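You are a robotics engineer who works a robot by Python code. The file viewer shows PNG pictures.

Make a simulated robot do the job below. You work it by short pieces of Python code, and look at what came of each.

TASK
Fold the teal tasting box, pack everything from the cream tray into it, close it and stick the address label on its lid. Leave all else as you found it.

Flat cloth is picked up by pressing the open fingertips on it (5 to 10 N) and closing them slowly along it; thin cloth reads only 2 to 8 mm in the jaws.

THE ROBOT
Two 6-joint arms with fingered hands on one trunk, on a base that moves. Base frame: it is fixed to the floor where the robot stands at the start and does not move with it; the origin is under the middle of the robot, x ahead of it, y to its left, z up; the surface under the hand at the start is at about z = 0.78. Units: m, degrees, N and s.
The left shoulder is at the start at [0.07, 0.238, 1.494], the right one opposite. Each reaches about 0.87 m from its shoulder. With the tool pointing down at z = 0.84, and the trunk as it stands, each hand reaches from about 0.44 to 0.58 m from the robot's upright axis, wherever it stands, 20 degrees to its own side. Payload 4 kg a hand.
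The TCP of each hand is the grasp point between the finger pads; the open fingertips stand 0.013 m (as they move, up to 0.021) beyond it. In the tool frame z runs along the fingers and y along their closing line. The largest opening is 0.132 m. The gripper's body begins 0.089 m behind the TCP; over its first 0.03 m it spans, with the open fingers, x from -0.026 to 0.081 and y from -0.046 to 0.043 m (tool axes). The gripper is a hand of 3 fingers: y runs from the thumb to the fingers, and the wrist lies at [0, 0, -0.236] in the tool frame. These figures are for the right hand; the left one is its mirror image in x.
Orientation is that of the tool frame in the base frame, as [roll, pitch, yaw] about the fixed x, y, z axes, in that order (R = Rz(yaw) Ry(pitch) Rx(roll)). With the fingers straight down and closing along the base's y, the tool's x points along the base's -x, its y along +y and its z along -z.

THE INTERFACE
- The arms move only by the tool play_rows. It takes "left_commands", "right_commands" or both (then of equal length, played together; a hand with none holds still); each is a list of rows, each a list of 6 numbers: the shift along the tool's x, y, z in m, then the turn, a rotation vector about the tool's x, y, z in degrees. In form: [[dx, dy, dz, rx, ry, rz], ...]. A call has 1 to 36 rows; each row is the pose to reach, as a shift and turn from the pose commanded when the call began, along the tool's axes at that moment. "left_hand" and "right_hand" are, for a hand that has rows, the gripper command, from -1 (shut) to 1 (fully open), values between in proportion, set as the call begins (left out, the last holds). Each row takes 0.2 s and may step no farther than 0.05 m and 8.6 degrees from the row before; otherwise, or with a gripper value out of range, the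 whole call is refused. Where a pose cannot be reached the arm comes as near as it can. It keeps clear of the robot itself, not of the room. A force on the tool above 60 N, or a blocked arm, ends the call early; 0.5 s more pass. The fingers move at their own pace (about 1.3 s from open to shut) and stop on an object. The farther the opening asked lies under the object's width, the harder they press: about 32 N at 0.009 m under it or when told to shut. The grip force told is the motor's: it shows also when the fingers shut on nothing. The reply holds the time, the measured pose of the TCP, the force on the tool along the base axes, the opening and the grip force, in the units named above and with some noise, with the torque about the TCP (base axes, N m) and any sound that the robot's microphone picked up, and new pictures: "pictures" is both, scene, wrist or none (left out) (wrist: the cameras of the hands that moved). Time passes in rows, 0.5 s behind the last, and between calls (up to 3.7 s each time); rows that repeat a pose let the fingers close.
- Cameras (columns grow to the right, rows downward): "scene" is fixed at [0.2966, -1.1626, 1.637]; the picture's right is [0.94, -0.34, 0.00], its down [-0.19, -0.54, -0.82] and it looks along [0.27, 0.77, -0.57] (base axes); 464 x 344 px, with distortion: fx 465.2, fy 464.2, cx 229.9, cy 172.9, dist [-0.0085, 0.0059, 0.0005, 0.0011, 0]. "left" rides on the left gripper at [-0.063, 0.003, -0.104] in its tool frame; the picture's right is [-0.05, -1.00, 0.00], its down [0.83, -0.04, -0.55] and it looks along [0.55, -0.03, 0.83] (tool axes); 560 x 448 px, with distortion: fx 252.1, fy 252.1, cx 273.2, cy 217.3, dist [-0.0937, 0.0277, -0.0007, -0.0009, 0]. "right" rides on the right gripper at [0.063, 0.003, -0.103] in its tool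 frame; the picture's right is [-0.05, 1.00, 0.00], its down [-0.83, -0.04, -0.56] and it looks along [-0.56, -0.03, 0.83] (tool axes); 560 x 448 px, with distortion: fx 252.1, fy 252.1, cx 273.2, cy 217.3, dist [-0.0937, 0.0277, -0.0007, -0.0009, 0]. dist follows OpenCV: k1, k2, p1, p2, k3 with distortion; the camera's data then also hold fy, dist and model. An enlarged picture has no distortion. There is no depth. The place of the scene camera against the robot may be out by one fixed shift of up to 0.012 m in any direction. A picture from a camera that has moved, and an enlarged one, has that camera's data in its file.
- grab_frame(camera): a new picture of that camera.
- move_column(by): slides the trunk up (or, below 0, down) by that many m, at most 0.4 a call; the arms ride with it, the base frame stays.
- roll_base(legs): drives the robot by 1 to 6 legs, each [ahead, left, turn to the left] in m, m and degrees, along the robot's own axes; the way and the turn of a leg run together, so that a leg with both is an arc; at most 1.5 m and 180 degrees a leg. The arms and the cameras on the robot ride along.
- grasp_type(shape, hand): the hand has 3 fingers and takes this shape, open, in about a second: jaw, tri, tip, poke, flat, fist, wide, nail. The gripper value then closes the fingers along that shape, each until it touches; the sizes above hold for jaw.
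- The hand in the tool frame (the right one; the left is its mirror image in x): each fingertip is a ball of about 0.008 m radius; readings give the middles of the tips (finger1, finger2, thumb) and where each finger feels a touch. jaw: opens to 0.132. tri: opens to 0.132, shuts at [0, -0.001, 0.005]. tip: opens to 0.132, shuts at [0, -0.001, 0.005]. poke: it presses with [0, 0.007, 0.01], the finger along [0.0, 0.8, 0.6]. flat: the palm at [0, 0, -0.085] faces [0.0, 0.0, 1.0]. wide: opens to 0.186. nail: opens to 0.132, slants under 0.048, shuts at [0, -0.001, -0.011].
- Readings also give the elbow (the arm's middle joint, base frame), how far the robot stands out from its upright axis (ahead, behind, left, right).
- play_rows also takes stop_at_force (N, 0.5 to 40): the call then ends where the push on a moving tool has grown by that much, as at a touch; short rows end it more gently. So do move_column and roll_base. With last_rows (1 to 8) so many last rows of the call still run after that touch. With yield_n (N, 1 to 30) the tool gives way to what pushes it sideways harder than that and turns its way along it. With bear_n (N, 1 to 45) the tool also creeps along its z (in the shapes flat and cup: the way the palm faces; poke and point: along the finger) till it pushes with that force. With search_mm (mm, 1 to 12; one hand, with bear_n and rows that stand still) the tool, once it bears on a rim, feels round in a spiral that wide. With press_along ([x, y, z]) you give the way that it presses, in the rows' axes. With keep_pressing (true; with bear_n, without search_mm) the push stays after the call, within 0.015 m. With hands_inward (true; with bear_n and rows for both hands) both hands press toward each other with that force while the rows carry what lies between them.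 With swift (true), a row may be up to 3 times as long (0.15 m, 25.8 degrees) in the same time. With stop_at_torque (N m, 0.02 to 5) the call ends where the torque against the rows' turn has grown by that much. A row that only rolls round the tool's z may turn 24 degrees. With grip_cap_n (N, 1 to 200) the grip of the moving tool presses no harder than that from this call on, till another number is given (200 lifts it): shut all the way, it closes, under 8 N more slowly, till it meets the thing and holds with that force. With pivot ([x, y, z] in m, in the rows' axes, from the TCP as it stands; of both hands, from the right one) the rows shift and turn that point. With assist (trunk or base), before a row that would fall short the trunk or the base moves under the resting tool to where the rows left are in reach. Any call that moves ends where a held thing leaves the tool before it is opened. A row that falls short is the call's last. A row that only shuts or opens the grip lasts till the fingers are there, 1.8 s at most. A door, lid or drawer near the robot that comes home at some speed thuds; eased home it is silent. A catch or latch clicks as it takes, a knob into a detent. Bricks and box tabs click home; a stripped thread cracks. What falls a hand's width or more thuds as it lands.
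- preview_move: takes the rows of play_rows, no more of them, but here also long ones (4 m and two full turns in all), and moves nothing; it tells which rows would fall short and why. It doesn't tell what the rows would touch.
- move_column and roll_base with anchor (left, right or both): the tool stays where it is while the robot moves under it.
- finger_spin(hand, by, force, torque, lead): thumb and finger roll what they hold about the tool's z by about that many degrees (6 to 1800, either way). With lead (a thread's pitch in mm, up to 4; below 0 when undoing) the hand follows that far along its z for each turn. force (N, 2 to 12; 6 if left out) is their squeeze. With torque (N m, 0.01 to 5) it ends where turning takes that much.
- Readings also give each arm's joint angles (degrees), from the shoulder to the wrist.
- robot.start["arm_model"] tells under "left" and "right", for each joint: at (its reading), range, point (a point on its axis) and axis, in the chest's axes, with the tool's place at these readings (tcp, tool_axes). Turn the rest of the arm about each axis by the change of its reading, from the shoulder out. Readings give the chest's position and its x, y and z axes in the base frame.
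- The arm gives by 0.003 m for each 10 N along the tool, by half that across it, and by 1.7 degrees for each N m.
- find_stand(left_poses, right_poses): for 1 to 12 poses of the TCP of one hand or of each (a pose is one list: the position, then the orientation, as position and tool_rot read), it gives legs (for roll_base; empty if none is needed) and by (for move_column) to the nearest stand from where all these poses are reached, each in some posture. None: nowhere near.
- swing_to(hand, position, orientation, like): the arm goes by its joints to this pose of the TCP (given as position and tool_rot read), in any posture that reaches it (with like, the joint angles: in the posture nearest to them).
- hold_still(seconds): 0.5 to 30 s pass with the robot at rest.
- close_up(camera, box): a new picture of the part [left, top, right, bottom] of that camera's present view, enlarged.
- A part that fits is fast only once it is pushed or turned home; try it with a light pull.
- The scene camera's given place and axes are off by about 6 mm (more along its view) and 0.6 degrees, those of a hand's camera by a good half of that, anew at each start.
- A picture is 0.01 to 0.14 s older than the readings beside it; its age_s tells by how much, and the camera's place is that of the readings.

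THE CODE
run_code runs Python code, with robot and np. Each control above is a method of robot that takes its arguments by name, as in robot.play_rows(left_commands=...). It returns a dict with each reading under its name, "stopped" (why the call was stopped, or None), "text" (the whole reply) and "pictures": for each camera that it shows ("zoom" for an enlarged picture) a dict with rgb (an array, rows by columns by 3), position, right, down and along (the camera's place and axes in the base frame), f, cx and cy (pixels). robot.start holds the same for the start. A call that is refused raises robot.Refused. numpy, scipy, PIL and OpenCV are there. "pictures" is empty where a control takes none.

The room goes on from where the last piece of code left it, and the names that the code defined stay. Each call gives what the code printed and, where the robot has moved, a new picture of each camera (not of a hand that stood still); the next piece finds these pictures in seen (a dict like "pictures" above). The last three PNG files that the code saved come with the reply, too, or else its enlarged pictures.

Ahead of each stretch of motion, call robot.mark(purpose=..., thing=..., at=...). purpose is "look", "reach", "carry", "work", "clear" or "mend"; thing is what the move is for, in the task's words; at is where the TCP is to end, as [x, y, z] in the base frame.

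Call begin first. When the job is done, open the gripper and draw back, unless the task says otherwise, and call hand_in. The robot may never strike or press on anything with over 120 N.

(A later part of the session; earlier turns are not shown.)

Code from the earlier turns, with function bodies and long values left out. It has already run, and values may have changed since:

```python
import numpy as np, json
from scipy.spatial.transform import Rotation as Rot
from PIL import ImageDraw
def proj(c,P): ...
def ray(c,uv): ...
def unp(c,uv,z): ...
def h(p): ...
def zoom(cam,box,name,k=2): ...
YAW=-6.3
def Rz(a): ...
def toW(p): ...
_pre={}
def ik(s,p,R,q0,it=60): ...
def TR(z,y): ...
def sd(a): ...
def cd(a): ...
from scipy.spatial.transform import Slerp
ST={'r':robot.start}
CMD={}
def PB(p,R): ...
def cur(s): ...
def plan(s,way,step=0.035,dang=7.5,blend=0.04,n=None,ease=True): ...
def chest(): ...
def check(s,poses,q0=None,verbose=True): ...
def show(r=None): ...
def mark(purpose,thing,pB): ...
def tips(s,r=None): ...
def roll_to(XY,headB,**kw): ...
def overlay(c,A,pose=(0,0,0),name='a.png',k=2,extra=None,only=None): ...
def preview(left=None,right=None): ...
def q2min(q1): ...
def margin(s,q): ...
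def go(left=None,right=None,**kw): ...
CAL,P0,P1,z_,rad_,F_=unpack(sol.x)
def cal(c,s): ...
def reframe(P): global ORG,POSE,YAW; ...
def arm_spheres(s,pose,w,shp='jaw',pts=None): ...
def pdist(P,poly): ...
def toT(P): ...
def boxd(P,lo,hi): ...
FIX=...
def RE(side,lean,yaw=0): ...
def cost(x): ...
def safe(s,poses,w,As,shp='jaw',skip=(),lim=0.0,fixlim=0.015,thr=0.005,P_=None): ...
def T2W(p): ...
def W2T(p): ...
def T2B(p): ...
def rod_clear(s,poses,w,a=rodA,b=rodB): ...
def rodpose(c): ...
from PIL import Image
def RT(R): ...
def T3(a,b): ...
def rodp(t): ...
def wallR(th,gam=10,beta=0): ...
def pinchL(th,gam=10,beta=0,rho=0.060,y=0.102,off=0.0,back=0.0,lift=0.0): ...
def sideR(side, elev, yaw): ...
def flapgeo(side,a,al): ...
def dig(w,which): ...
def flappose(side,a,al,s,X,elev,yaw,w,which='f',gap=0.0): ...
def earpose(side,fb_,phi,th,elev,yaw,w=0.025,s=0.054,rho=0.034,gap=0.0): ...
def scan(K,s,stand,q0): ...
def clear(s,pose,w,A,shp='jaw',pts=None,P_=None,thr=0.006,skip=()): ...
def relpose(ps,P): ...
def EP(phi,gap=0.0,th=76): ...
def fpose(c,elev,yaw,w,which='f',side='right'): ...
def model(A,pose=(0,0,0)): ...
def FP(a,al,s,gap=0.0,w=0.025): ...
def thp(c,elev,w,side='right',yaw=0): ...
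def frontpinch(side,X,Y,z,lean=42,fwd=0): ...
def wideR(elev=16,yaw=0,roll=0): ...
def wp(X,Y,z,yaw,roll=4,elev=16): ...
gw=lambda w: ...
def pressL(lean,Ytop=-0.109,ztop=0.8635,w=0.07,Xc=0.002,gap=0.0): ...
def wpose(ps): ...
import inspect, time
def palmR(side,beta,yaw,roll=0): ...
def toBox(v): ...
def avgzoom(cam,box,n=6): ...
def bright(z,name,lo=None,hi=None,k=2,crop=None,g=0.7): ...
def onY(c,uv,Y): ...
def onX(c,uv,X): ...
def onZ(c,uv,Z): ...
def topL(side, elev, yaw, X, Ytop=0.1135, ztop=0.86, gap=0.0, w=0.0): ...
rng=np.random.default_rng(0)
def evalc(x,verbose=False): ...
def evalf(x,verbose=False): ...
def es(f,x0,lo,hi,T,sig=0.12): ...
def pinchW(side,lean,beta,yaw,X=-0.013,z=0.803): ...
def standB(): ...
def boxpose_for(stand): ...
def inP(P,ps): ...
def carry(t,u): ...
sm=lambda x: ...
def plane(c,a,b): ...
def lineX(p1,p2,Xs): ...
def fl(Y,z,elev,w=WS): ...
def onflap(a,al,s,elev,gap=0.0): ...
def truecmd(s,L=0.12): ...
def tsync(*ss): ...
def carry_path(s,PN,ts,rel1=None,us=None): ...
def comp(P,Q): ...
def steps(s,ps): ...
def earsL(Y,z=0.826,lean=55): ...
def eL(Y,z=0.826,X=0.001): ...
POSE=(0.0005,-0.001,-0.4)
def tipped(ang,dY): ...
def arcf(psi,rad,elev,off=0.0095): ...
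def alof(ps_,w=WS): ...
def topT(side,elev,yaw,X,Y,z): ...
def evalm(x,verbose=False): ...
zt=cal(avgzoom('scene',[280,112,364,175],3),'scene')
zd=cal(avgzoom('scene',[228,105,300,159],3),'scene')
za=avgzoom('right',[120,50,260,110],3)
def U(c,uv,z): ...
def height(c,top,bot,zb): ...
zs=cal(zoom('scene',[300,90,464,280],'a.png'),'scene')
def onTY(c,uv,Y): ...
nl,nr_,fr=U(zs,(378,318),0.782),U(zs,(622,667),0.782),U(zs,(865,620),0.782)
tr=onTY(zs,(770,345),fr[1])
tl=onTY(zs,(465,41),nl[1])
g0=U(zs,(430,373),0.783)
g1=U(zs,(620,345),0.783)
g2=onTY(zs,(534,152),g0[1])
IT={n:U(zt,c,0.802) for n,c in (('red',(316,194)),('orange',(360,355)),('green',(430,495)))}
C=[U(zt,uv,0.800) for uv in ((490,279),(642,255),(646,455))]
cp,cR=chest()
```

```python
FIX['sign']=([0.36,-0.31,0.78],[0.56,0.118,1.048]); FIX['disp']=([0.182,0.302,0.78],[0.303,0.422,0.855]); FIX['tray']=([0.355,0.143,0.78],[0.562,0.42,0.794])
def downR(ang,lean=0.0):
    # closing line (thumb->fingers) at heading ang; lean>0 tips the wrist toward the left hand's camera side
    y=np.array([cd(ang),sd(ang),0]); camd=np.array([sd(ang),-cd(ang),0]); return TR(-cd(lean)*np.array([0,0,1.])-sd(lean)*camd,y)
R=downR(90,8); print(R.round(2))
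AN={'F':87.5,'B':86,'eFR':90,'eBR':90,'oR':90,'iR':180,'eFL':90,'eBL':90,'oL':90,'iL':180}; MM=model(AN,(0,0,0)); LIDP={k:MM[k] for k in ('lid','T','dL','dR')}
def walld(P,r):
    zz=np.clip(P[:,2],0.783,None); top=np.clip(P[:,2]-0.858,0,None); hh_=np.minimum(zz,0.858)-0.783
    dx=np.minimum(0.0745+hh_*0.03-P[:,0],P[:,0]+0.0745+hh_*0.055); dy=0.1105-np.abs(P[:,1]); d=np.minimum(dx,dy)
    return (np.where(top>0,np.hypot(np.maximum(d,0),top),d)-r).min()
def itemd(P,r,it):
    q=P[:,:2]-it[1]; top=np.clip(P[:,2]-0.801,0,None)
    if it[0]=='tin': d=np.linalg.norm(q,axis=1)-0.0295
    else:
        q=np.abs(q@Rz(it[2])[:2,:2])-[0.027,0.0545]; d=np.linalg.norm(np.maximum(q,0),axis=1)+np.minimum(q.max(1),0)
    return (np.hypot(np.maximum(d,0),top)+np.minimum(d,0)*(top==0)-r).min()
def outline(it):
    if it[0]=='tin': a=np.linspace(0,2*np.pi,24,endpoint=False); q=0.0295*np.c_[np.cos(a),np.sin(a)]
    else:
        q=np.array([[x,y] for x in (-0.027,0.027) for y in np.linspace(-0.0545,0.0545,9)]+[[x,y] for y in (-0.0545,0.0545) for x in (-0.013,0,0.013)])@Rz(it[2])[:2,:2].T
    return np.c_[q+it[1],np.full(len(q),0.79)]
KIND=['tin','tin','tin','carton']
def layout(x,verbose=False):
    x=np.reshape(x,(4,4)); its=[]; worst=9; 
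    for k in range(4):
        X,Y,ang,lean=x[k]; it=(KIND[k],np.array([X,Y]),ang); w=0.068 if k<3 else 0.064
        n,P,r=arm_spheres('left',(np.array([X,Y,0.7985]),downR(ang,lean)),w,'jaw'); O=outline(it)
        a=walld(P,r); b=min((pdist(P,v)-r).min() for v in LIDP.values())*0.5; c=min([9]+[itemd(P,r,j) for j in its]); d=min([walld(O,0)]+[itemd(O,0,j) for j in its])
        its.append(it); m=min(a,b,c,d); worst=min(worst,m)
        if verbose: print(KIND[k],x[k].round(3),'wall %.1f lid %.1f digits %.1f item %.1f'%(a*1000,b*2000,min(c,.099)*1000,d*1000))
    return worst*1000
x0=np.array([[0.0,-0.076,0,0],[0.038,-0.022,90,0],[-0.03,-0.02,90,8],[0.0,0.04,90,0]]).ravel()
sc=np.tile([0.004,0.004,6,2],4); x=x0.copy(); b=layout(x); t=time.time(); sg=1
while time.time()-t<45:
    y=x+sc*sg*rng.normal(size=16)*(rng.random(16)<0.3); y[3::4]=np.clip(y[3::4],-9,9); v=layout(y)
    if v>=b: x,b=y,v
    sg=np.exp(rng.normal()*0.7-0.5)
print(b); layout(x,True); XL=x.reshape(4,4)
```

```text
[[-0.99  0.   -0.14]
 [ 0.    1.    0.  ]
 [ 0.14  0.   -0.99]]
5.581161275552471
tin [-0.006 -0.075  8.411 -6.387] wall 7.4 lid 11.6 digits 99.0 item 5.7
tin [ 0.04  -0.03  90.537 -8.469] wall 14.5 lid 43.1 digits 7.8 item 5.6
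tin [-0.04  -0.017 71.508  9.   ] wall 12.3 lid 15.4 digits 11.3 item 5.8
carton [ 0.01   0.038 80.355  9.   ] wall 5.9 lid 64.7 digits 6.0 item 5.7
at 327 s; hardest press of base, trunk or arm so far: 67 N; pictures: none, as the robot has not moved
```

```python
XL=np.array([[-0.002,-0.075,4,-3],[0.039,-0.027,90,0],[-0.036,-0.021,78,8],[0.004,0.0395,88,0]]); print(layout(XL.ravel(),True))
def ikT(s,pose,q0,st):   # all in one frame; st=(x,y,heading,z)
    cp=np.array([st[0],st[1],st[3]]); cR=Rz(st[2]); q,e,pt=ik(s,cR.T@(pose[0]-cp),cR.T@pose[1],q0,it=30); return q,e,pt@cR.T+cp
def evalD(x,verbose=False):
    rx,ry,hd,cz,bx,by,yw=x; st=(rx,ry,hd,cz); Rb=Rz(yw); ob=np.array([bx,by,0]); out=[]
    o=Rb.T@(np.array([rx,ry,0])-ob); sb=(o[0],o[1],hd-yw,cz); q=np.array([25,0,0,60,0,-85,30.])
    for k in range(4):
        X,Y,ang,lean=XL[k]; ps=(np.array([X,Y,0.7985]),downR(ang,lean)); q[6]=0
        q,e,pt=ikT('left',ps,q,sb); n,P,r=arm_spheres('left',ps,0.068,'jaw',pt); sel=np.array([a in('wrist','forearm','elbow') for a in n])
        c=min((pdist(P[sel],v)-r[sel]).min() for v in LIDP.values())*1000
        out.append((min(margin('left',q),(q[3]-15)/2)-e*1000,c,q.round()))
    q=np.array([30,20,0,50,0,-80,0.])
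    for nme in ('red','green','carton'):
        ps=(np.r_[IT[nme][:2],0.798],downR(0,0)); q,e,pt=ikT('left',ps,q,st); n,P,r=arm_spheres('left',ps,0.075,'jaw',pt); sel=np.array([a in('wrist','forearm','elbow') for a in n])
        c=min(boxd(P[sel],*FIX['sign']).min()*1000-60,min((pdist((P[sel]-ob)@Rb,v)-r[sel]).min() for v in LIDP.values())*1000)
        out.append((min(margin('left',q),(q[3]-15)/2)-e*1000,c+10,q.round()))
    col=np.array([[a,b,0] for a in (-0.055,-0.265) for b in (-0.11,0.11)])@Rz(hd).T+[rx,ry,0]; cc=(-0.157-col[:,0].max())*1000
    lg=np.abs(Rz(hd).T@(np.array([-0.13,0.53,0])-[rx,ry,0]))[:2]-[0.28,0.245]; cl_=(np.linalg.norm(np.maximum(lg,0))+min(lg.max(),0)-0.025)*1000
    if verbose:
        print(np.round(x,3).tolist(),'col %.0f leg %.0f'%(cc,cl_))
        for a in out: print('   m%.1f c%.0f'%a[:2],a[2])
    return min(min(a[0] for a in out)*3.5,min(a[1] for a in out),cc*0.3,cl_*0.4)
loD=np.array([-0.40,0.0,-65,1.15,0.06,-0.12,-25]); hiD=np.array([-0.18,0.36,0,1.45,0.20,0.15,30])
def es2(f,x0,lo,hi,T,sig=0.08):
    x=np.array(x0,float); b=f(x); t=time.time(); n=0
    while time.time()-t<T:
        y=np.clip(x+(hi-lo)*sig*np.exp(rng.normal()*0.6)*rng.normal(size=len(x))*(rng.random(len(x))<0.6),lo,hi); v=f(y); n+=1
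        if v>b: x,b=y,v; sig=min(sig*1.3,0.15)
        else: sig=max(sig*0.97,0.015)
    return b,x,n
hiD[6]=5
b,x,n=es2(evalD,[-0.25,0.2,-45,1.3,0.188,0.044,0],loD,hiD,50); print(b,n); evalD(x,True); XD=x
```

```text
tin [-0.002 -0.075  4.    -3.   ] wall 11.4 lid 15.9 digits 99.0 item 6.0
tin [ 0.039 -0.027 90.     0.   ] wall 13.4 lid 72.6 digits 2.8 item 4.3
tin [-0.036 -0.021 78.     8.   ] wall 20.6 lid 16.3 digits 6.0 item 4.9
carton [ 0.004  0.04  88.     0.   ] wall 4.4 lid 37.7 digits 4.7 item 5.5
2.803752856126766
-34.33805437114648 599
[-0.303, 0.231, -52.758, 1.322, 0.181, 0.094, -1.142] col 92 leg 49
   m13.5 c-34 [  7.   4.   0.  93.   6. -98.  56.]
   m16.3 c-25 [  6.  13.   0.  92.  13. -99. 142.]
   m8.9 c-34 [   2.    8.    0.   98.   14. -106.  132.]
   m17.4 c3 [ -7.  21.   0. 106.  21. -98. 145.]
   m21.1 c190 [ -3.  58.   0.  57.  63. -71.  24.]
   m24.6 c12 [ 15.  38.   0.  64.  37. -85.  37.]
   m-8.5 c74 [ 43.  41.   0.  17.  31. -71.  11.]
at 327 s; hardest press of base, trunk or arm so far: 67 N; pictures: none, as the robot has not moved
```

```python
loD=np.array([-0.34,0.0,-45,1.15,0.02,-0.05,30]); hiD=np.array([-0.17,0.30,10,1.45,0.22,0.2,100])
for x0 in ([-0.22,0.1,-15,1.28,0.18,0.14,65],[-0.2,0.05,0,1.28,0.17,0.16,85]):
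    b,x,n=es2(evalD,x0,loD,hiD,26); print(b,n); evalD(x,True)
```

```text
2.421619753607372 248
[-0.239, 0.109, -22.591, 1.278, 0.22, 0.138, 58.747] col 90 leg 160
   m1.1 c3 [  12.   -8.    0.   94.   -8. -103.   85.]
   m0.7 c47 [   7.   -0.    0.  101.   -0. -108.  171.]
   m0.8 c2 [   6.   -9.    0.  102.   -1. -110.  160.]
   m2.6 c29 [  -5.   -7.    0.  115.   -7. -109.  166.]
   m22.6 c189 [ 28.  32.   0.  60.  28. -92.   7.]
   m16.4 c9 [ 29.  11.   0.  70.  10. -99.  19.]
   m1.8 c74 [ 57.  17.   0.  19.  10. -77.   6.]
13.172856313698425 241
[-0.235, 0.063, -41.089, 1.262, 0.201, 0.093, 80.178] col 47 leg 150
   m12.4 c30 [  -8.   29.    0.  116.   27. -103.  137.]
   m20.4 c75 [ -21.   43.    0.  123.   40.  -95. -127.]
   m14.6 c30 [ -13.   27.    0.  121.   34. -100. -145.]
   m10.8 c38 [ -25.   24.    0.  132.   22. -104. -134.]
   m29.2 c190 [-36.  84.   0.  74.  96. -54.  21.]
   m29.2 c13 [ -5.  54.   0.  91.  54. -86.  42.]
   m22.8 c75 [ 14.  52.   0.  61.  50. -86.  18.]
at 327 s; hardest press of base, trunk or arm so far: 67 N; pictures: none, as the robot has not moved
```

```python
cp,cR=chest(); ST0=(*W2T(cp)[:2],np.degrees(np.arctan2(cR[1,0],cR[0,0]))+6.3,cp[2]); PIN=cur('left'); print(np.round(ST0,3),_pre['left'][5].tolist())
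QC=np.array(ST['r']['left_joint angles'],float)
def evalD(x,verbose=False):
    rx,ry,hd,cz,bx,by,yw=x; st=(rx,ry,hd,cz); Rb=Rz(yw); ob=np.array([bx,by,0]); out=[]
    o=Rb.T@(np.array([rx,ry,0])-ob); sb=(o[0],o[1],hd-yw,cz); q=np.array([5,15,0,95,10,-100,100.])
    mg=lambda q:min(float(np.min(np.minimum(q-_pre['left'][5][:,0],_pre['left'][5][:,1]-q)[[0,1,3,4,5]])),q[1]-q2min(q[0]),(q[3]-15)/2)
    for k in range(4):
        X,Y,ang,lean=XL[k]; ps=(np.array([X,Y,0.7985]),downR(ang,lean)); q[6]=100
        q,e,pt=ikT('left',ps,q,sb) if k==0 else ikT('left',(ps[0],ps[1]@Rz(80)),q,sb)
        n,P,r=arm_spheres('left',ps,0.068,'jaw',pt); sel=np.array([a in('wrist','forearm','elbow') for a in n])
        c=min((pdist(P[sel],v)-r[sel]).min() for v in LIDP.values())*1000
        out.append((mg(q)-e*1000,c,q.round()))
    q=np.array([20,30,0,60,30,-85,0.])
    for nme in ('red','green','carton'):
        ps=(np.r_[IT[nme][:2],0.798],downR(0,0)); q,e,pt=ikT('left',ps,q,st); n,P,r=arm_spheres('left',ps,0.075,'jaw',pt); sel=np.array([a in('wrist','forearm','elbow') for a in n])
        c=min((boxd(P[sel],*FIX['sign'])-r[sel]).min()*1000+10,min((pdist((P[sel]-ob)@Rb,v)-r[sel]).min() for v in LIDP.values())*1000)
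        out.append((mg(q)-e*1000,c,q.round()))
    q,e,pt=ikT('left',(Rb@PIN[0]+ob,Rb@PIN[1]),np.array([10,0,0,80,0,-80,150.]),ST0); out.append((margin('left',q)-e*1000+2,99,q.round()))
    col=np.array([[a,b,0] for a in (-0.055,-0.265) for b in (-0.11,0.11)])@Rz(hd).T+[rx,ry,0]; cc=(-0.157-col[:,0].max())*1000
    lg=np.abs(Rz(hd).T@(np.array([-0.13,0.53,0])-[rx,ry,0]))[:2]-[0.28,0.245]; cl_=(np.linalg.norm(np.maximum(lg,0))+min(lg.max(),0)-0.025)*1000
    W=np.vstack([MM['oL'],MM['oR'],MM['dR'],MM['T']])@Rb.T+ob; cs=min(boxd(W,*FIX[k]).min() for k in('sign','disp','tray'))*1000
    if verbose:
        print(np.round(x,3).tolist(),'col %.0f leg %.0f box-fix %.0f'%(cc,cl_,cs))
        for a in out: print('   m%.1f c%.0f'%a[:2],a[2])
    return min(min(a[0] for a in out)*3.5,min(a[1] for a in out),cc*0.3,cl_*0.4,cs*0.5)
loD=np.array([-0.34,0.0,-40,1.15,0.02,-0.05,30]); hiD=np.array([-0.17,0.30,10,1.40,0.22,0.2,90]); outs=[]
for x0 in ([-0.24,0.1,-30,1.27,0.18,0.12,65],[-0.24,0.05,-35,1.27,0.14,0.1,70]):
    b,x,n=es2(evalD,x0,loD,hiD,27); print(b,n); evalD(x,True); outs.append(x)
```

```text
[-0.408  0.026  0.14   1.366] [[-66.0, 170.0], [-23.0, 147.0], [0.0, 0.0], [2.0, 144.0], [-164.0, 164.0], [-115.0, 115.0], [-172.0, 172.0]]
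24.623764994683988 318
[-0.268, 0.167, -39.997, 1.256, 0.132, 0.194, 68.111] col 82 leg 97 box-fix 79
   m7.2 c28 [ -10.   18.    0.  121.   17. -108.  121.]
   m13.7 c71 [ -21.   34.    0.  128.   32. -101.  138.]
   m7.7 c27 [ -16.   17.    0.  127.   25. -107.  119.]
   m7.1 c35 [ -29.   16.    0.  137.   15. -106.  128.]
   m28.3 c203 [  4.  56.   0.  72.  56. -84.  25.]
   m15.5 c25 [  19.   31.    0.   79.   30. -100.   34.]
   m15.5 c88 [ 37.  36.   0.  46.  28. -89.  16.]
   m8.8 c99 [ -8.  -2.   0. 101.   4. -78. 157.]
20.576950564327124 294
[-0.208, 0.017, -18.196, 1.303, 0.057, 0.197, 71.479] col 69 leg 242 box-fix 67
   m14.0 c26 [-28.   5.   0. 129.   4. -97.  97.]
   m12.3 c68 [-37.  24.   0. 132.  19. -92. 116.]
   m11.9 c25 [-35.   5.   0. 132.  12. -98.  92.]
   m5.9 c33 [-50.  11.   0. 138.   7. -87. 106.]
   m19.8 c196 [ 26.  35.   0.  55.  31. -86.  -1.]
   m18.7 c22 [ 22.  16.   0.  74.  15. -96.  14.]
   m5.9 c87 [ 49.  20.   0.  27.  13. -78.  -0.]
   m6.2 c99 [-22.  -5.   0. 112.   1. -75. 159.]
at 327 s; hardest press of base, trunk or arm so far: 67 N; pictures: none, as the robot has not moved
```

```python
XD=np.array([-0.272,0.167,-40,1.262,0.140,0.188,68]); evalD(XD,True)
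def T2P(x,y,yaw): b=T2B(np.array([x,y,0.78])); return np.array([b[0],b[1],yaw-6.3-YAW])
PN=T2P(*XD[4:]); print(PN)
N=15; ts=[sm((i-1)/(N-1)) for i in range(1,N+1)]; LP,PP=carry_path('left',PN,ts)
def robB(v,R=None):
    s=standB(); return np.r_[s[:2],0]+Rz(s[2])@np.array(v,float) if R is None else (np.r_[s[:2],0]+Rz(s[2])@np.array(v,float),Rz(s[2])@R)
PARKR=robB([0.43,-0.20,1.08],RE('right',60))
RP=plan('right',[(cur('right')[0]+[0,-0.03,0.07],cur('right')[1]),PARKR],n=N); print(steps('left',LP),steps('right',RP))
oR=check('right',RP); oL=check('left',LP)
for i in range(N):
    Mi=model(AN,PP[i]); W=toT(np.vstack([Mi[k] for k in('oL','oR','dR','dL','T')]))
    print(i,'m%.0f'%margin('right',oR[i][0]),clear('right',RP[i],0.028,AN,'jaw',oR[i][1],PP[i],0.025),'| m%.0f'%margin('left',oL[i][0]),clear('left',LP[i],0.009,AN,'jaw',oL[i][1],PP[i],0.02,skip=('tip-','0-','1-','eFL','eBL','-iL','-oL')),'fix %.3f'%min(boxd(W,*FIX[k]).min() for k in('sign','disp','tray')))
print(preview(LP,RP)['text'][:400])
zs=cal(zoom('scene',[0,0,220,165],'a.png'),'scene')
I=Image.open('a.png'); D=ImageDraw.Draw(I)
for x in (0,0.1,0.2):
    for z in (1.0,1.1,1.2,1.3):
        u,v=(proj(zs,toW(robB([x,-0.1,z])))[0]+.5)*2; D.ellipse([u-3,v-3,u+3,v+3],outline=(255,255,0)); D.text((u+4,v),'%.1f,%.1f'%(x,z),fill=(255,255,0))
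I.save('a.png')
```

```text
[-0.272, 0.167, -40.0, 1.262, 0.14, 0.188, 68.0] col 86 leg 99 box-fix 76
   m7.9 c27 [  -7.   17.    0.  118.   17. -107.  120.]
   m13.0 c71 [ -18.   32.    0.  125.   31. -102.  136.]
   m8.1 c27 [ -13.   16.    0.  124.   25. -107.  118.]
   m8.5 c35 [ -26.   16.    0.  134.   15. -106.  128.]
   m27.2 c203 [  6.  55.   0.  69.  55. -84.  23.]
   m16.5 c24 [ 19.  31.   0.  77.  29. -98.  33.]
   m13.6 c88 [ 39.  35.   0.  42.  27. -87.  15.]
   m7.8 c99 [ -7.  -3.   0.  99.   3. -78. 157.]
[ 0.11701981  0.12444135 64.11337355]
(np.float64(0.006), np.float64(6.8)) (np.float64(0.021), np.float64(1.8))
right rows 15 min margin 4.4 err 0.0000 jump 6 end q [  6.  39. 105.  99. -91.  20.]
left rows 15 min margin 4.8 err 0.0000 jump 7 end q [ -7.  -3.  99.   3. -78. 157.]
0 m4 {} | m5 {} fix 0.146
1 m5 {} | m5 {} fix 0.144
2 m6 {} | m5 {} fix 0.139
3 m8 {} | m6 {} fix 0.132
4 m10 {} | m6 {} fix 0.123
5 m11 {'th1-dR': 19.0, 'th2-dR': 24.3} | m6 {} fix 0.115
6 m11 {'thtip-lid': 13.4, 'th0-lid': 21.0, 'thtip-T': 21.3, 'fatip-dR': 23.8, 'thtip-dR': -5.3, 'th0-dR': 5.9, 'th1-dR': 15.6} | m6 {} fix 0.108
7 m11 {'fctip-dR': 18.7, 'fatip-dR': 14.6, 'fa0-dR': 20.4} | m7 {} fix 0.104
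8 m12 {} | m7 {} fix 0.103
9 m13 {} | m7 {} fix 0.097
10 m15 {} | m6 {} fix 0.086
11 m17 {} | m6 {} fix 0.080
12 m20 {} | m6 {} fix 0.077
13 m23 {} | m6 {} fix 0.076
14 m24 {} | m6 {} fix 0.076
every row is in reach
left fingertips at the last pose, as now bent (base frame): [[0.636, 0.038, 0.797], [0.625, 0.017, 0.797], [0.65, 0.017, 0.805]]
right fingertips at the last pose, as now bent (base frame): [[0.614, -0.361, 1.088], [0.612, -0.373, 1.067], [0.568, -0.363, 1.078]]
at 327 s; hardest press of base, trunk or arm so far: 67 N; pictures: scene, a.png
```

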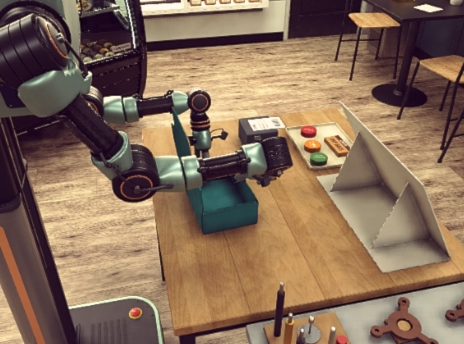

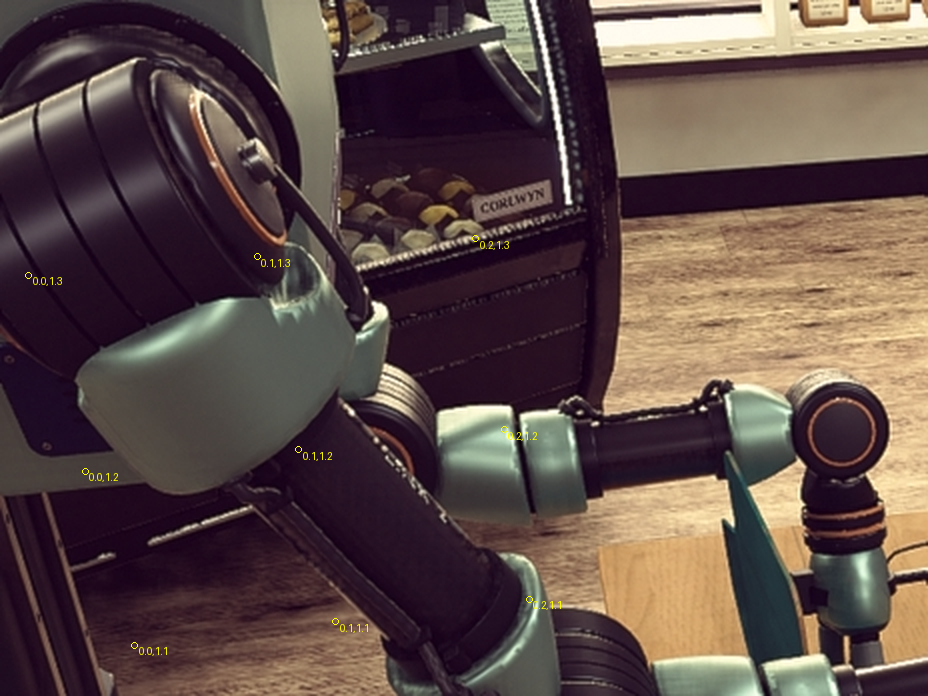

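```python
N=18; ts=[sm((i-4)/(N-4)) for i in range(1,N+1)]; LP,PP=carry_path('left',PN,ts)
PARKR=robB([0.40,-0.27,1.06],RE('right',60))
RP=plan('right',[(cur('right')[0]+[0,-0.05,0.07],cur('right')[1]),PARKR],n=10); RP+=[RP[-1]]*(N-10); print(steps('left',LP),steps('right',RP))
oR=check('right',RP); bad=False
for i in range(N):
    c=clear('right',RP[i],0.028,AN,'jaw',oR[i][1],PP[i],0.03)
    if c: print(i,c); bad=bad or min(c.values())<12
if not bad:
    mark('carry','teal tasting box: turn it beside the tray for packing',LP[-1][0])
    r=go(left=LP,right=RP,left_hand=-1,grip_cap_n=20)
    if r and not r['stopped']: reframe(PN)
    print(tips('left').round(4))
    zs=cal(zoom('scene',[170,100,310,220],'a.png'),'scene'); overlay(zs,AN,POSE,'a.png')
```

```text
(np.float64(0.006), np.float64(6.8)) (np.float64(0.038), np.float64(2.7))
right rows 18 min margin 5.2 err 0.0000 jump 12 end q [ -4.  55. 101. 114. -84.   7.]
t 331.4 stopped: None
  left B [0.0079 0.1677 0.8043] z [ 0.245 -0.12  -0.962] y [-0.864  0.423 -0.272] F [ 0.3 -0.3  0.7] T [0.06 0.06 0.01] w 0.011 g 19.4 dev [0.0007 0.0011 0.0008]
  right B [-0.0601 -0.296   1.059 ] z [ 0.054  0.863 -0.502] y [ 0.998 -0.063 -0.001] F [-0.2  0.6 -0.5] T [ 0.02  0.   -0.01] w 0.0279 g 0.0 dev [-0.0012 -0.0008 -0.001 ]
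   | left_touch: [[-0.0109, 0.0035, 0.0048], [0.0127, 0.0054, 0.006], [-0.0001, -0.0074, 0.0006]]
   | left joints allow a turn about the tool's z of: [320.0, -10.0]
   | right joints allow a turn about the tool's z of: [160.0, -170.0]
   | hardest press of base, trunk or arm so far: 67 N
   | stops so far: 2, the hardest at 71 N
frame [ 0.7468 -0.0235  0.    ] 61.7 robot at [-0.357  0.448  1.368]
[[ 0.003   0.1253  0.7977]
 [-0.0205  0.1261  0.7979]
 [-0.0083  0.1048  0.8041]]
at 331 s; hardest press of base, trunk or arm so far: 67 N; pictures: scene, right, left, a.png
```

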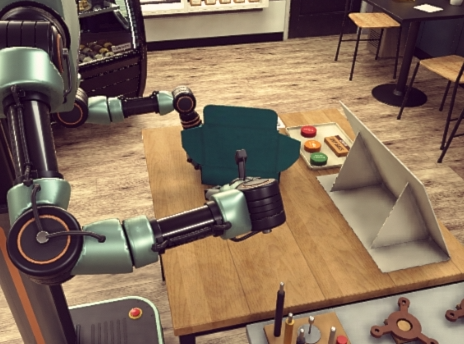

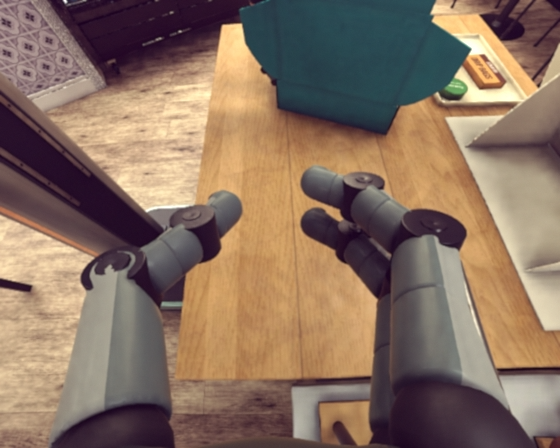

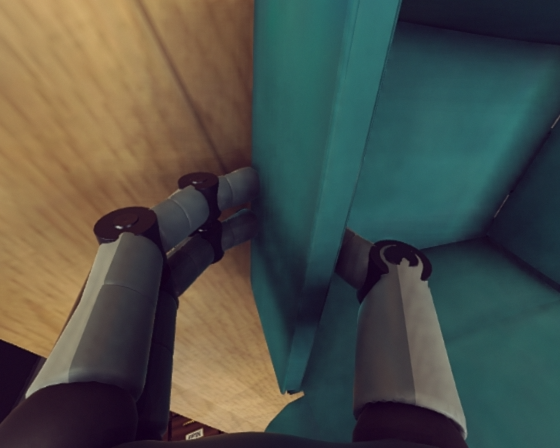

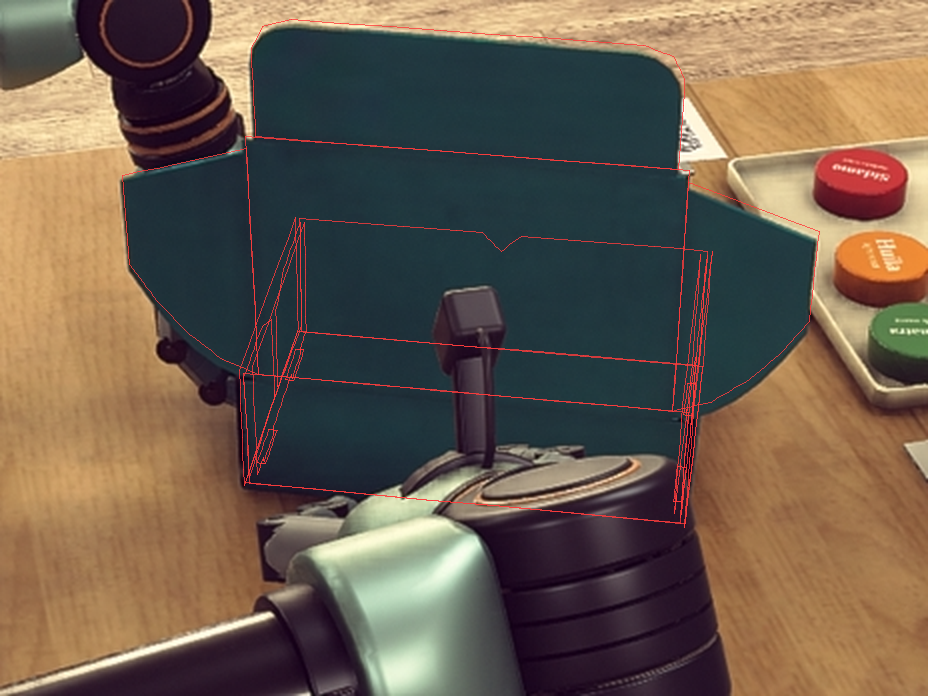

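```python
def rollpath(s,pts,R1,total,n,z0=0.0,z1=1.0,blend=0.04,ease=True):
    # positions along pts; tilt is slerped, and the hand turns by `total` degrees about the vertical (may exceed 180)
    p0,R0=cur(s); ps=plan(s,[(p,R0) for p in pts],n=n,blend=blend,ease=ease); S=Slerp([0,1],Rot.from_matrix([R0,Rz(-total)@R1])); out=[]
    for i,(p,_) in enumerate(ps):
        u=np.clip(((i+1)/n-z0)/(z1-z0),0,1); u=0.6*u+0.4*sm(u); out.append((p,Rz(total*u)@S(u).as_matrix()))
    return out
def heading(R): return np.degrees(np.arctan2(R[1,1],R[0,1]))
pl0,Rl0=cur('left')
rel=Rz(40)@(np.r_[IT['orange'][:2],0]-[-0.272,0.167,0]); PRE=robB([rel[0],rel[1],1.04],downR(305+40))
tot=(heading(PRE[1])-heading(Rl0))%360-360; print(rel,PRE[0],tot)
L0=[(pl0+[0,0.001,0.001],Rl0),(pl0+[0,0.001,0.015],Rl0),(pl0+[0.002,0.001,0.05],Rl0),(pl0+[0.008,0.002,0.09],Rl0)]
keep=CMD['left']; CMD['left']=PB(*L0[-1])
LP=L0+rollpath('left',[L0[-1][0]+[0.07,0.01,0.08],PRE[0]],PRE[1],tot,14,z0=0.1,ease=True); CMD['left']=keep
print(steps('left',LP)); ok=safe('left',LP,[0.02,0.035,0.05,0.06]+[0.075]*14,AN,thr=0.02,lim=0.003,skip=('-eFL','-eBL'))
print(preview(left=LP)['text'][:300])
```

```text
[0.45382456 0.52223953 0.        ] [0.29826194 0.22424803 1.04      ] -172.8536426824317
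(np.float64(0.04), np.float64(16.5))
left rows 18 min margin 0.0 err 0.0170 jump 18 end q [  16.   55.   91.   55. -107.  -14.]
    0 m6.0 {} {'fctip-base': 11.1, 'fatip-base': 11.2, 'thtip-base': 14.1, 'fctip-oL': 7.1, 'fc0-oL': 16.4, 'fatip-oL': 7.1, 'fa0-oL': 16.4, 'thtip-oL': 10.6, 'th0-oL': 10.8, 'th1-oL': 9.0, 'th2-oL': 13.9, 'fctip-iL': 13.1, 'fatip-iL': 13.1, 'thtip-iL': 4.6, 'th0-iL': 4.8, 'th1-iL': 3.0, 'th2-iL': 8.2, 'fctip-table': 6.2, 'fc0-table': 14.3, 'fatip-table': 6.2, 'fa0-table': 14.3, 'thtip-table': 16.9}
    1 m5.9 {} {'fctip-oL': 14.3, 'fatip-oL': 14.4, 'thtip-oL': 17.8, 'th0-oL': 17.5, 'th1-oL': 15.2, 'thtip-iL': 11.8, 'th0-iL': 11.5, 'th1-iL': 9.2, 'th2-iL': 19.8, 'fctip-table': 18.1, 'fatip-table': 18.1}
    2 m5.9 {} {'thtip-iL': 19.1}
   BAD 10 m0.0 {} {}
   BAD 11 m0.0 {} {}
   BAD 12 m0.0 {} {}
   BAD 13 m0.0 {} {}
   BAD 14 m0.0 {} {}
left hand would fall short: row 12, 13, 14 (row 12: joint 5 at its end (1 is at the shoulder); short by 0.013 m and 8.0 degrees; another posture of the arm reaches the last pose; with assist the robot looks for a place from which the rows are in reach)
left fingertips at the last pose, as now bent (
at 331 s; hardest press of base, trunk or arm so far: 67 N; pictures: scene
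```

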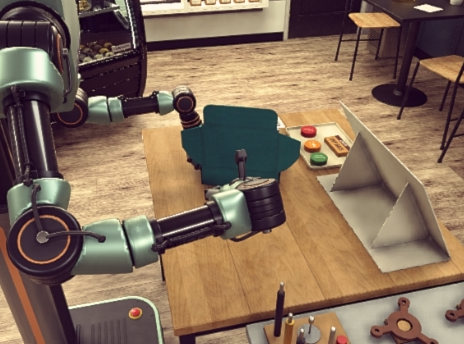

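```python
XL=np.array([[-0.001,-0.075,184,0],[0.039,-0.027,90,0],[-0.036,-0.021,78,8],[0.004,0.0395,88,0]]); print(layout(XL.ravel(),True))
BOXT=(0.140,0.188,68)
def mg7(q): return min(float(np.min(np.minimum(q-_pre['left'][5][:,0],_pre['left'][5][:,1]-q)[[0,1,3,4,5]])),q[1]-q2min(q[0]),(q[3]-15)/2)
def evalD2(x,verbose=False):
    rx,ry,hd,cz=x; bx,by,yw=BOXT; st=(rx,ry,hd,cz); Rb=Rz(yw); ob=np.array([bx,by,0]); out=[]
    o=Rb.T@(np.array([rx,ry,0])-ob); sb=(o[0],o[1],hd-yw,cz); q=np.array([5,15,0,95,10,-100,0.])
    for k in range(4):
      for z in (0.7985,0.885):
        X,Y,ang,lean=XL[k]; ps=(np.array([X,Y,z]),downR(ang,lean))
        q,e,pt=ikT('left',(ps[0],ps[1]@Rz(-60 if k==0 else -150)),q,sb)
        n,P,r=arm_spheres('left',ps,0.068,'jaw',pt); sel=np.array([a in('wrist','forearm','elbow') for a in n])
        c=min((pdist(P[sel],v)-r[sel]).min() for v in LIDP.values())*1000
        out.append((mg7(q)-e*1000+(2 if z>0.8 else 0),c,q.round()))
    q=np.array([20,30,0,60,30,-85,0.])
    for nme,z in (('green',0.798),('green',0.9),('carton',0.797)):
        ps=(np.r_[IT[nme][:2],z],downR(0,0)); q,e,pt=ikT('left',ps,q,st); n,P,r=arm_spheres('left',ps,0.075,'jaw',pt); sel=np.array([a in('wrist','forearm','elbow') for a in n])
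        c=min((pdist((P[sel]-ob)@Rb,v)-r[sel]).min() for v in LIDP.values())*1000
        out.append((mg7(q)-e*1000+(2 if z>0.8 else 0),c,q.round()))
    col=np.array([[a,b,0] for a in (-0.055,-0.265) for b in (-0.11,0.11)])@Rz(hd).T+[rx,ry,0]; cc=(-0.157-col[:,0].max())*1000
    lg=np.abs(Rz(hd).T@(np.array([-0.13,0.53,0])-[rx,ry,0]))[:2]-[0.28,0.245]; cl_=(np.linalg.norm(np.maximum(lg,0))+min(lg.max(),0)-0.025)*1000
    if verbose:
        print(np.round(x,3).tolist(),'col %.0f leg %.0f'%(cc,cl_))
        for a in out: print('   m%.1f c%.0f'%a[:2],a[2])
    return min(min(a[0] for a in out)*3.5,min(a[1] for a in out),cc*0.3,cl_*0.35)
b,x,n=es2(evalD2,[-0.26,0.167,-38,1.33],np.array([-0.32,0.05,-45,1.25]),np.array([-0.18,0.26,-20,1.40]),45); print(b,n); evalD2(x,True); XD2=x
```

```text
tin [ -0.001  -0.075 184.      0.   ] wall 7.7 lid 15.4 digits 99.0 item 6.0
tin [ 0.039 -0.027 90.     0.   ] wall 13.4 lid 72.6 digits 1.8 item 3.7
tin [-0.036 -0.021 78.     8.   ] wall 20.6 lid 16.3 digits 7.0 item 5.4
carton [ 0.004  0.04  88.     0.   ] wall 4.4 lid 37.7 digits 4.7 item 5.5
1.8112887414927503
22.874101853424406 375
[-0.267, 0.166, -42.639, 1.326] col 76 leg 91
   m17.6 c29 [-11.  19.   0. 109.  19. -97.   1.]
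   m6.6 c48 [  -8.   26.    0.  121.   27. -110.    9.]
   m24.0 c70 [-23.  29.   0. 117.  27. -91.   3.]
   m16.2 c86 [-23.  45.   0. 130.  41. -97.  18.]
   m20.8 c27 [-19.  17.   0. 116.  24. -94. -13.]
   m10.7 c46 [ -16.   25.    0.  129.   33. -106.   -3.]
   m18.7 c35 [-31.  16.   0. 125.  13. -93.  -2.]
   m6.5 c53 [ -29.   26.    0.  139.   23. -106.    9.]
   m26.7 c149 [ 15.  31.   0.  71.  30. -88.  33.]
   m15.1 c192 [  15.   39.    0.   86.   38. -102.   40.]
   m6.6 c171 [ 39.  35.   0.  28.  27. -75.  11.]
at 331 s; hardest press of base, trunk or arm so far: 67 N; pictures: none, as the robot has not moved
```

```python
SD=(-0.267,0.166,-42.0)
rel=Rz(-SD[2])@(np.r_[IT['orange'][:2],0]-[SD[0],SD[1],0]); PRE=robB([rel[0],rel[1],0.955],downR(305-SD[2]))
tot=(heading(PRE[1])-heading(Rl0))%360-360
keep=CMD['left']; CMD['left']=PB(*L0[-1])
LP=L0+rollpath('left',[L0[-1][0]+[0.07,0.0,0.04],PRE[0]],PRE[1],tot,13,z0=0.1,ease=True); CMD['left']=keep
print(steps('left',LP)); ok=safe('left',LP,[0.02,0.035,0.05,0.06]+[0.075]*13,AN,thr=0.012,lim=0.002,skip=('-eFL','-eBL','tip-table','tip-base'))
if ok:
    mark('reach','first tin on the cream tray (let go of the box)',PRE[0])
    r=go(left=LP,left_hand=gw(0.075),grip_cap_n=30,swift=True); print(r['left_joint angles'])
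```

```text
(np.float64(0.04), np.float64(17.5))
left rows 17 min margin 5.9 err 0.0000 jump 19 end q [  6.  54.  87.  54. -94. -15.]
    0 m6.0 {} {'fctip-oL': 7.1, 'fatip-oL': 7.1, 'thtip-oL': 10.6, 'th0-oL': 10.8, 'th1-oL': 9.0, 'thtip-iL': 4.6, 'th0-iL': 4.8, 'th1-iL': 3.0, 'th2-iL': 8.2}
    1 m5.9 {} {'thtip-iL': 11.8, 'th0-iL': 11.5, 'th1-iL': 9.2}
t 335.3 stopped: None
  left B [0.3026 0.2499 0.955 ] z [ 0. -0. -1.] y [ 0.153 -0.988  0.   ] F [-0.7 -0.2  0.4] T [-0.01  0.06  0.03] w 0.0743 g 0.0 dev [ 0.001  -0.0004  0.    ]
  right B [-0.4552 -0.0235  1.0599] z [ 0.8    0.329 -0.502] y [ 0.379 -0.925 -0.002] F [-0.1 -0.2 -0.4] T [ 0.02 -0.02  0.01] w 0.0279 g 0.2 dev [-0.0008  0.0014 -0.0001]
   | left joints allow a turn about the tool's z of: [150.0, -180.0]
   | hardest press of base, trunk or arm so far: 67 N
   | stops so far: 2, the hardest at 71 N
[5.1, 55.4, 0.0, 88.0, 55.3, -93.7, -15.0]
at 335 s; hardest press of base, trunk or arm so far: 67 N; pictures: scene, left
```

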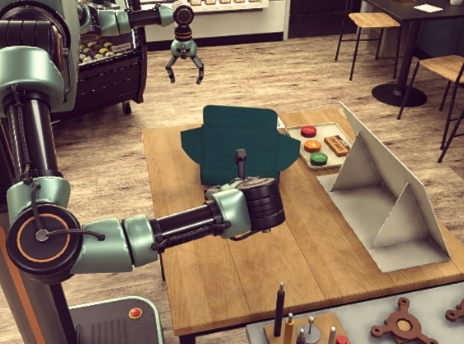

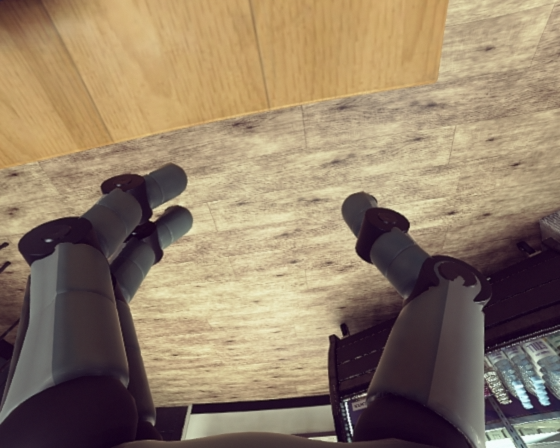

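```python
import inspect
r=robot.grab_frame(camera='scene'); cs=r['pictures']['scene']; Image.fromarray(cs['rgb']).resize((1392,1032),Image.LANCZOS).save('a.png')
r=robot.grab_frame(camera='left'); cl=r['pictures']['left']; Image.fromarray(cl['rgb']).resize((1120,896),Image.LANCZOS).save('b.png')
show()
print(standB(), W2T(chest()[0]))
for s in ('left','right'): print(s, toT(cur(s)[0]).round(3), np.array(ST['r'][s+'_joint angles']).round())
print(CAL)
```

```text
t 335.3 stopped: None
  left B [0.3026 0.2499 0.955 ] z [ 0. -0. -1.] y [ 0.153 -0.988  0.   ] F [-0.7 -0.2  0.4] T [-0.01  0.06  0.03] w 0.0743 g 0.0 dev [ 0.001  -0.0004  0.    ]
  right B [-0.4552 -0.0235  1.0599] z [ 0.8    0.329 -0.502] y [ 0.379 -0.925 -0.002] F [-0.1 -0.2 -0.4] T [ 0.02 -0.02  0.01] w 0.0279 g 0.2 dev [-0.0008  0.0014 -0.0001]
   | left joints allow a turn about the tool's z of: [150.0, -180.0]
   | hardest press of base, trunk or arm so far: 67 N
   | stops so far: 2, the hardest at 71 N
[ -0.35368722   0.4463552  -67.85986943   1.3674    ] [-0.4063469   0.02727452  1.3674    ]
left [0.021 0.561 0.955] [  5.  55.   0.  88.  55. -94. -15.]
right [-0.007 -0.243  1.06 ] [ -5.  56.   0. 102. 115. -83.   6.]
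{'left': array([ 0.00504916, -0.00082279,  0.00375738,  0.12594791,  0.03050246,  0.281381  ]), 'right': array([ 0.00065006, -0.00156243,  0.00362316,  0.05205445, -0.05208037,  0.0190471 ]), 'scene': array([-0.00149591,  0.00061699, -0.00634849,  0.159354  ,  0.04704145, -0.14205406])}
at 335 s; hardest press of base, trunk or arm so far: 67 N; pictures: a.png, b.png
```

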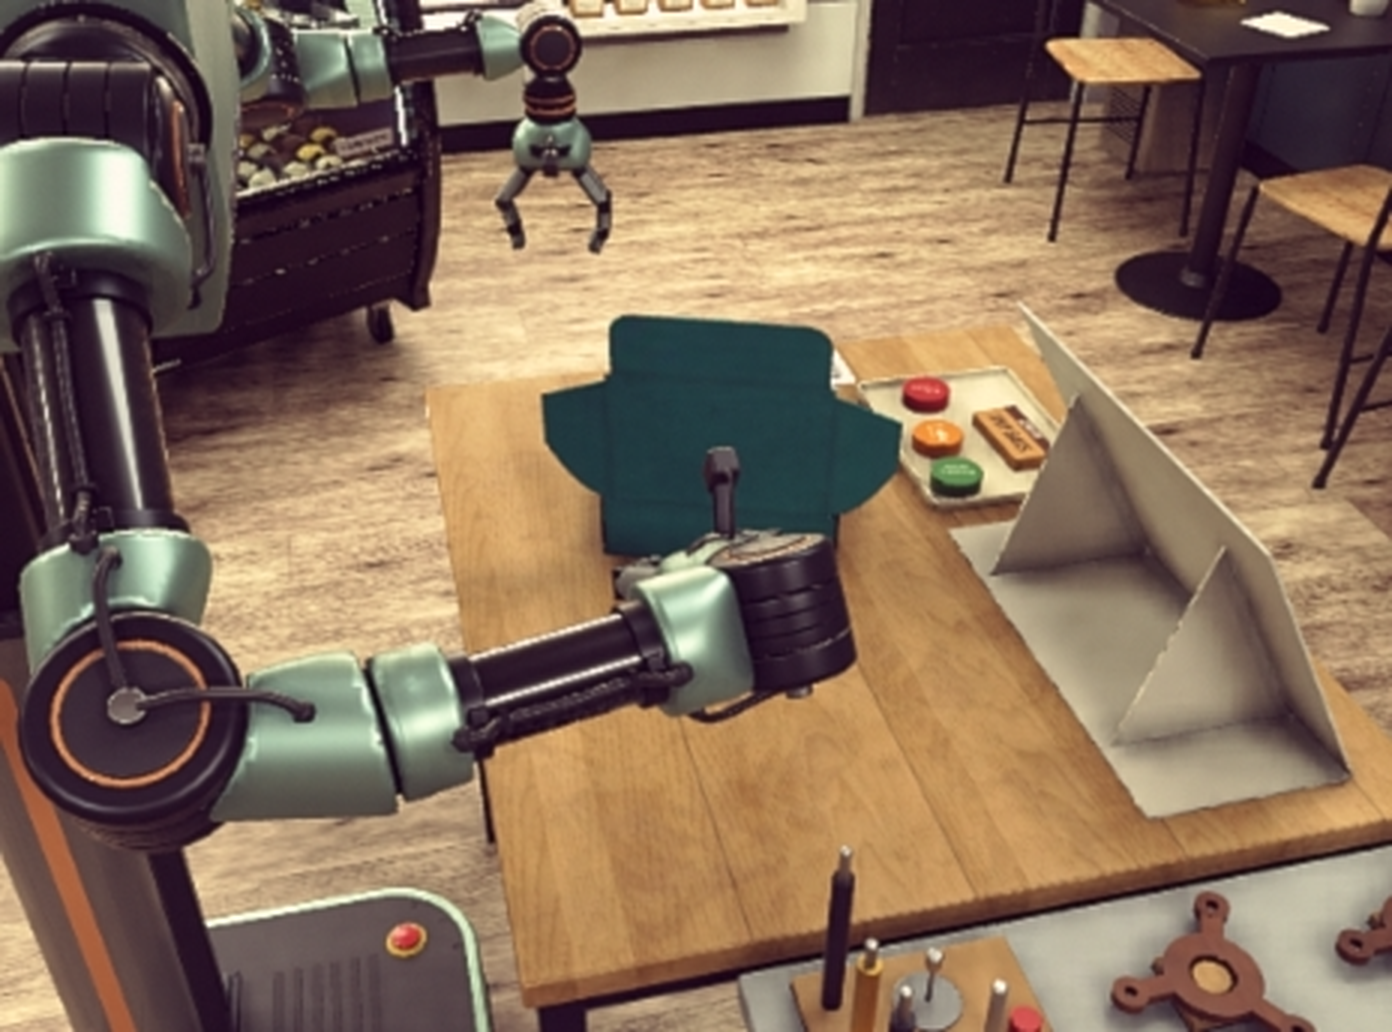

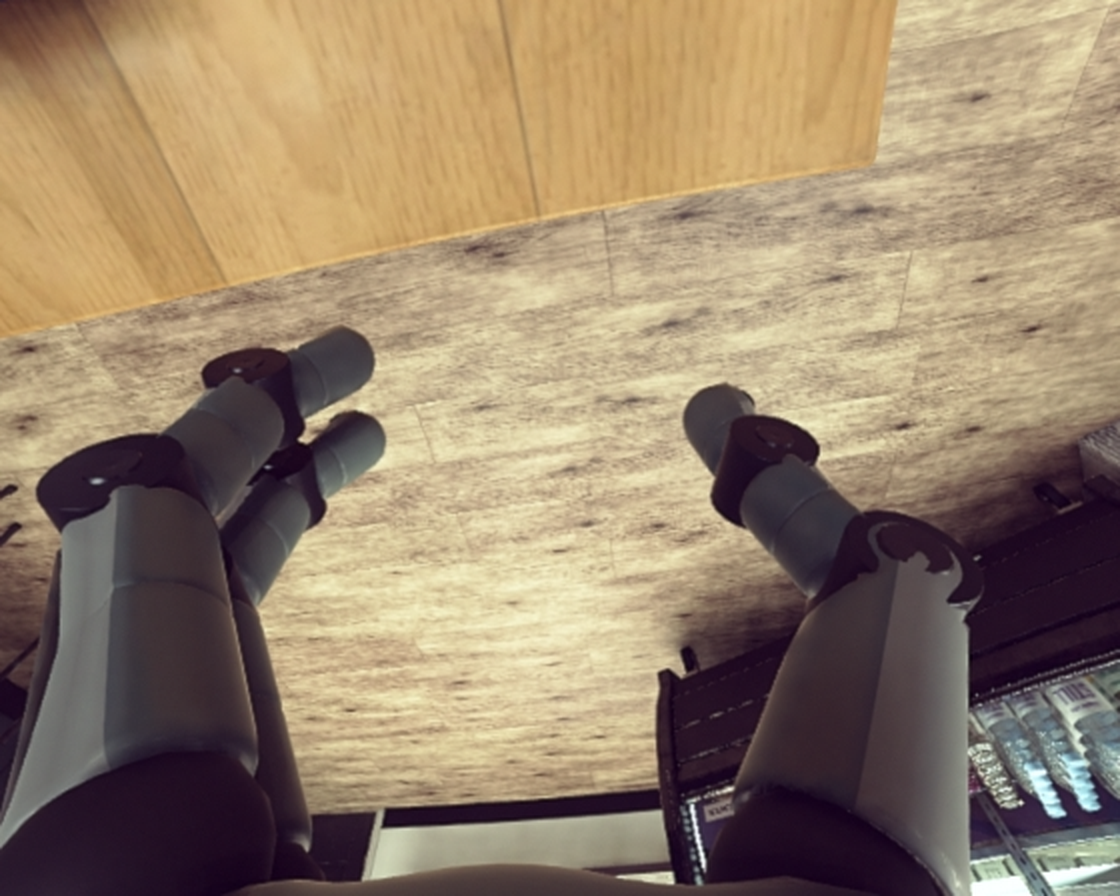

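```python
SDT=np.array([-0.267,0.166,-42.0])
def sweep(stT1,dz=0,n=12,ws=None,shp=None):
    s0=standB(); b1=T2B([stT1[0],stT1[1],0]); h1=stT1[2]-6.3-YAW; th=(h1-s0[2]+180)%360-180
    # arc
    d=Rz(s0[2]).T@(np.r_[b1[:2]-s0[:2],0]); t=np.radians(th); v=Rz(-th/2)@d*(1 if abs(t)<1e-4 else (t/2)/np.sin(t/2))
    res={}
    S={}
    for s in ('left','right'):
        o=check(s,[cur(s)],verbose=False); S[s]=arm_spheres(s,cur(s),ST['r'][s+'_width'],'jaw',o[0][1])
    for u in np.linspace(0,1,n+1):
        tt=t*u; c=Rz(th*u/2)@v*u*(1 if abs(tt)<1e-6 else np.sin(tt/2)/(tt/2)); o=np.r_[s0[:2],0]+Rz(s0[2])@c
        for s in S:
            nm,P,r=S[s]; Q=(P-np.r_[s0[:2],0])@Rz(th*u).T+o+[0,0,dz*(u>0.999)]
            for k,poly in model(AN,POSE).items():
                if k.startswith('slot'): continue
                dd=(pdist(Q,poly)-r); key=s+'-box'; 
                if dd.min()<res.get(key,(9,))[0]: res[key]=(round(dd.min(),3),nm[dd.argmin()],k,round(u,2))
            T=toT(Q)
            for k,(lo,hi) in FIX.items():
                dd=boxd(T,lo,hi)-r; key=s+'-'+k
                if dd.min()<res.get(key,(9,))[0]: res[key]=(round(dd.min(),3),nm[dd.argmin()],round(u,2))
        if u in (0,0.5,1): print(u,'base T',toT(o).round(3))
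    for k,v_ in res.items():
        if v_[0]<0.15: print(k,v_)
sweep(SDT,-0.04)
print(ST['r']['text'])
```

```text
0.0 base T [-0.406  0.027  0.   ]
0.5 base T [-0.35  0.11  0.  ]
1.0 base T [-0.267  0.166  0.   ]
left-box (np.float64(0.141), 'thtip', 'oR', np.float64(1.0))
left-table (np.float64(0.121), 'fctip', np.float64(1.0))
left-disp (np.float64(0.086), 'fctip', np.float64(0.5))
left-sign (np.float64(0.094), 'fc2', np.float64(1.0))
left-tray (np.float64(0.107), 'fctip', np.float64(1.0))
right-tools (np.float64(0.143), 'abox', np.float64(0.0))
time: 335.3
left_position: [0.6702, 0.3614, 0.955]
left_tool_rot: [180.0, 0.0, 70.5]
left_force: [-0.2, -0.7, 0.4]
left_ft_torque: [-0.06, 0.02, 0.03]
left_width: 0.0743
left_finger_force: 0.0
left_shape: wide
left_fingertips: [[-0.0118, 0.0442, 0.0051], [0.0116, 0.0452, 0.0055], [0.0001, -0.0468, 0.0036]]
left_joint angles: [5.1, 55.4, 0.0, 88.0, 55.3, -93.7, -15.0]
left_elbow: [0.3508, 0.3637, 1.1903]
right_position: [0.5517, -0.4354, 1.0599]
right_tool_rot: [-179.8, -59.9, 83.8]
right_force: [0.1, -0.2, -0.4]
right_ft_torque: [0.03, 0.01, 0.01]
right_width: 0.0279
right_finger_force: 0.2
right_shape: jaw
right_fingertips: [[0.0119, 0.0221, 0.0048], [-0.0127, 0.0213, 0.0042], [0.0005, -0.0228, 0.0035]]
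right_joint angles: [-4.7, 56.0, 0.0, 101.8, 115.1, -82.7, 6.5]
right_elbow: [0.2131, -0.6359, 1.1837]
left joints allow a turn about the tool's z of: [150.0, -180.0]
trunk travel left (down, up): [-0.813, 0.127]
robot x, y, heading: [0.1799, -0.1257, -6.1]
stands out: [0.507, 0.265, 0.594, 0.575]
chest position: [0.1861, -0.1233, 1.3674]
chest axes: [[0.9942, -0.1073, -0.0017], [0.1073, 0.9942, -0.0002], [0.0017, 0.0, 1.0]]
hardest press of base, trunk or arm so far: 67 N
stops so far: 2, the hardest at 71 N
at 335 s; hardest press of base, trunk or arm so far: 67 N; pictures: none, as the robot has not moved
```

```python
mark('reach','orange tin on the cream tray',T2B([0.4113,0.2753,0.955]))
XY=T2B([SDT[0],SDT[1],0])
r=roll_to(XY,SDT[2]-6.3-YAW)
show(r)
print(W2T(chest()[0]).round(3), standB()[2]+YAW+6.3, toT(cur('left')[0]).round(4))
r=robot.grab_frame(camera='left'); cl=r['pictures']['left']; Image.fromarray(cl['rgb']).resize((1120,896),Image.LANCZOS).save('b.png')
```

```text
t 337.8 stopped: None
  left B [ 0.1811 -0.2218  0.9572] z [-0.    -0.004 -1.   ] y [-0.55  -0.835  0.003] F [0.7 0.5 0.3] T [-0.01  0.02  0.01] w 0.0743 g 0.1 dev [0. 0. 0.]
  right B [-0.5617  0.0876  1.0592] z [ 0.812 -0.298 -0.502] y [-0.346 -0.938 -0.002] F [-0.6  0.1  0. ] T [ 0.    0.01 -0.02] w 0.0279 g 0.1 dev [0. 0. 0.]
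   | hardest press of base, trunk or arm so far: 67 N
   | stops so far: 2, the hardest at 71 N
[-0.266  0.167  1.367] -42.316240499964096 [0.4135 0.2728 0.9572]
at 338 s; hardest press of base, trunk or arm so far: 67 N; pictures: scene, right, left, b.png
```

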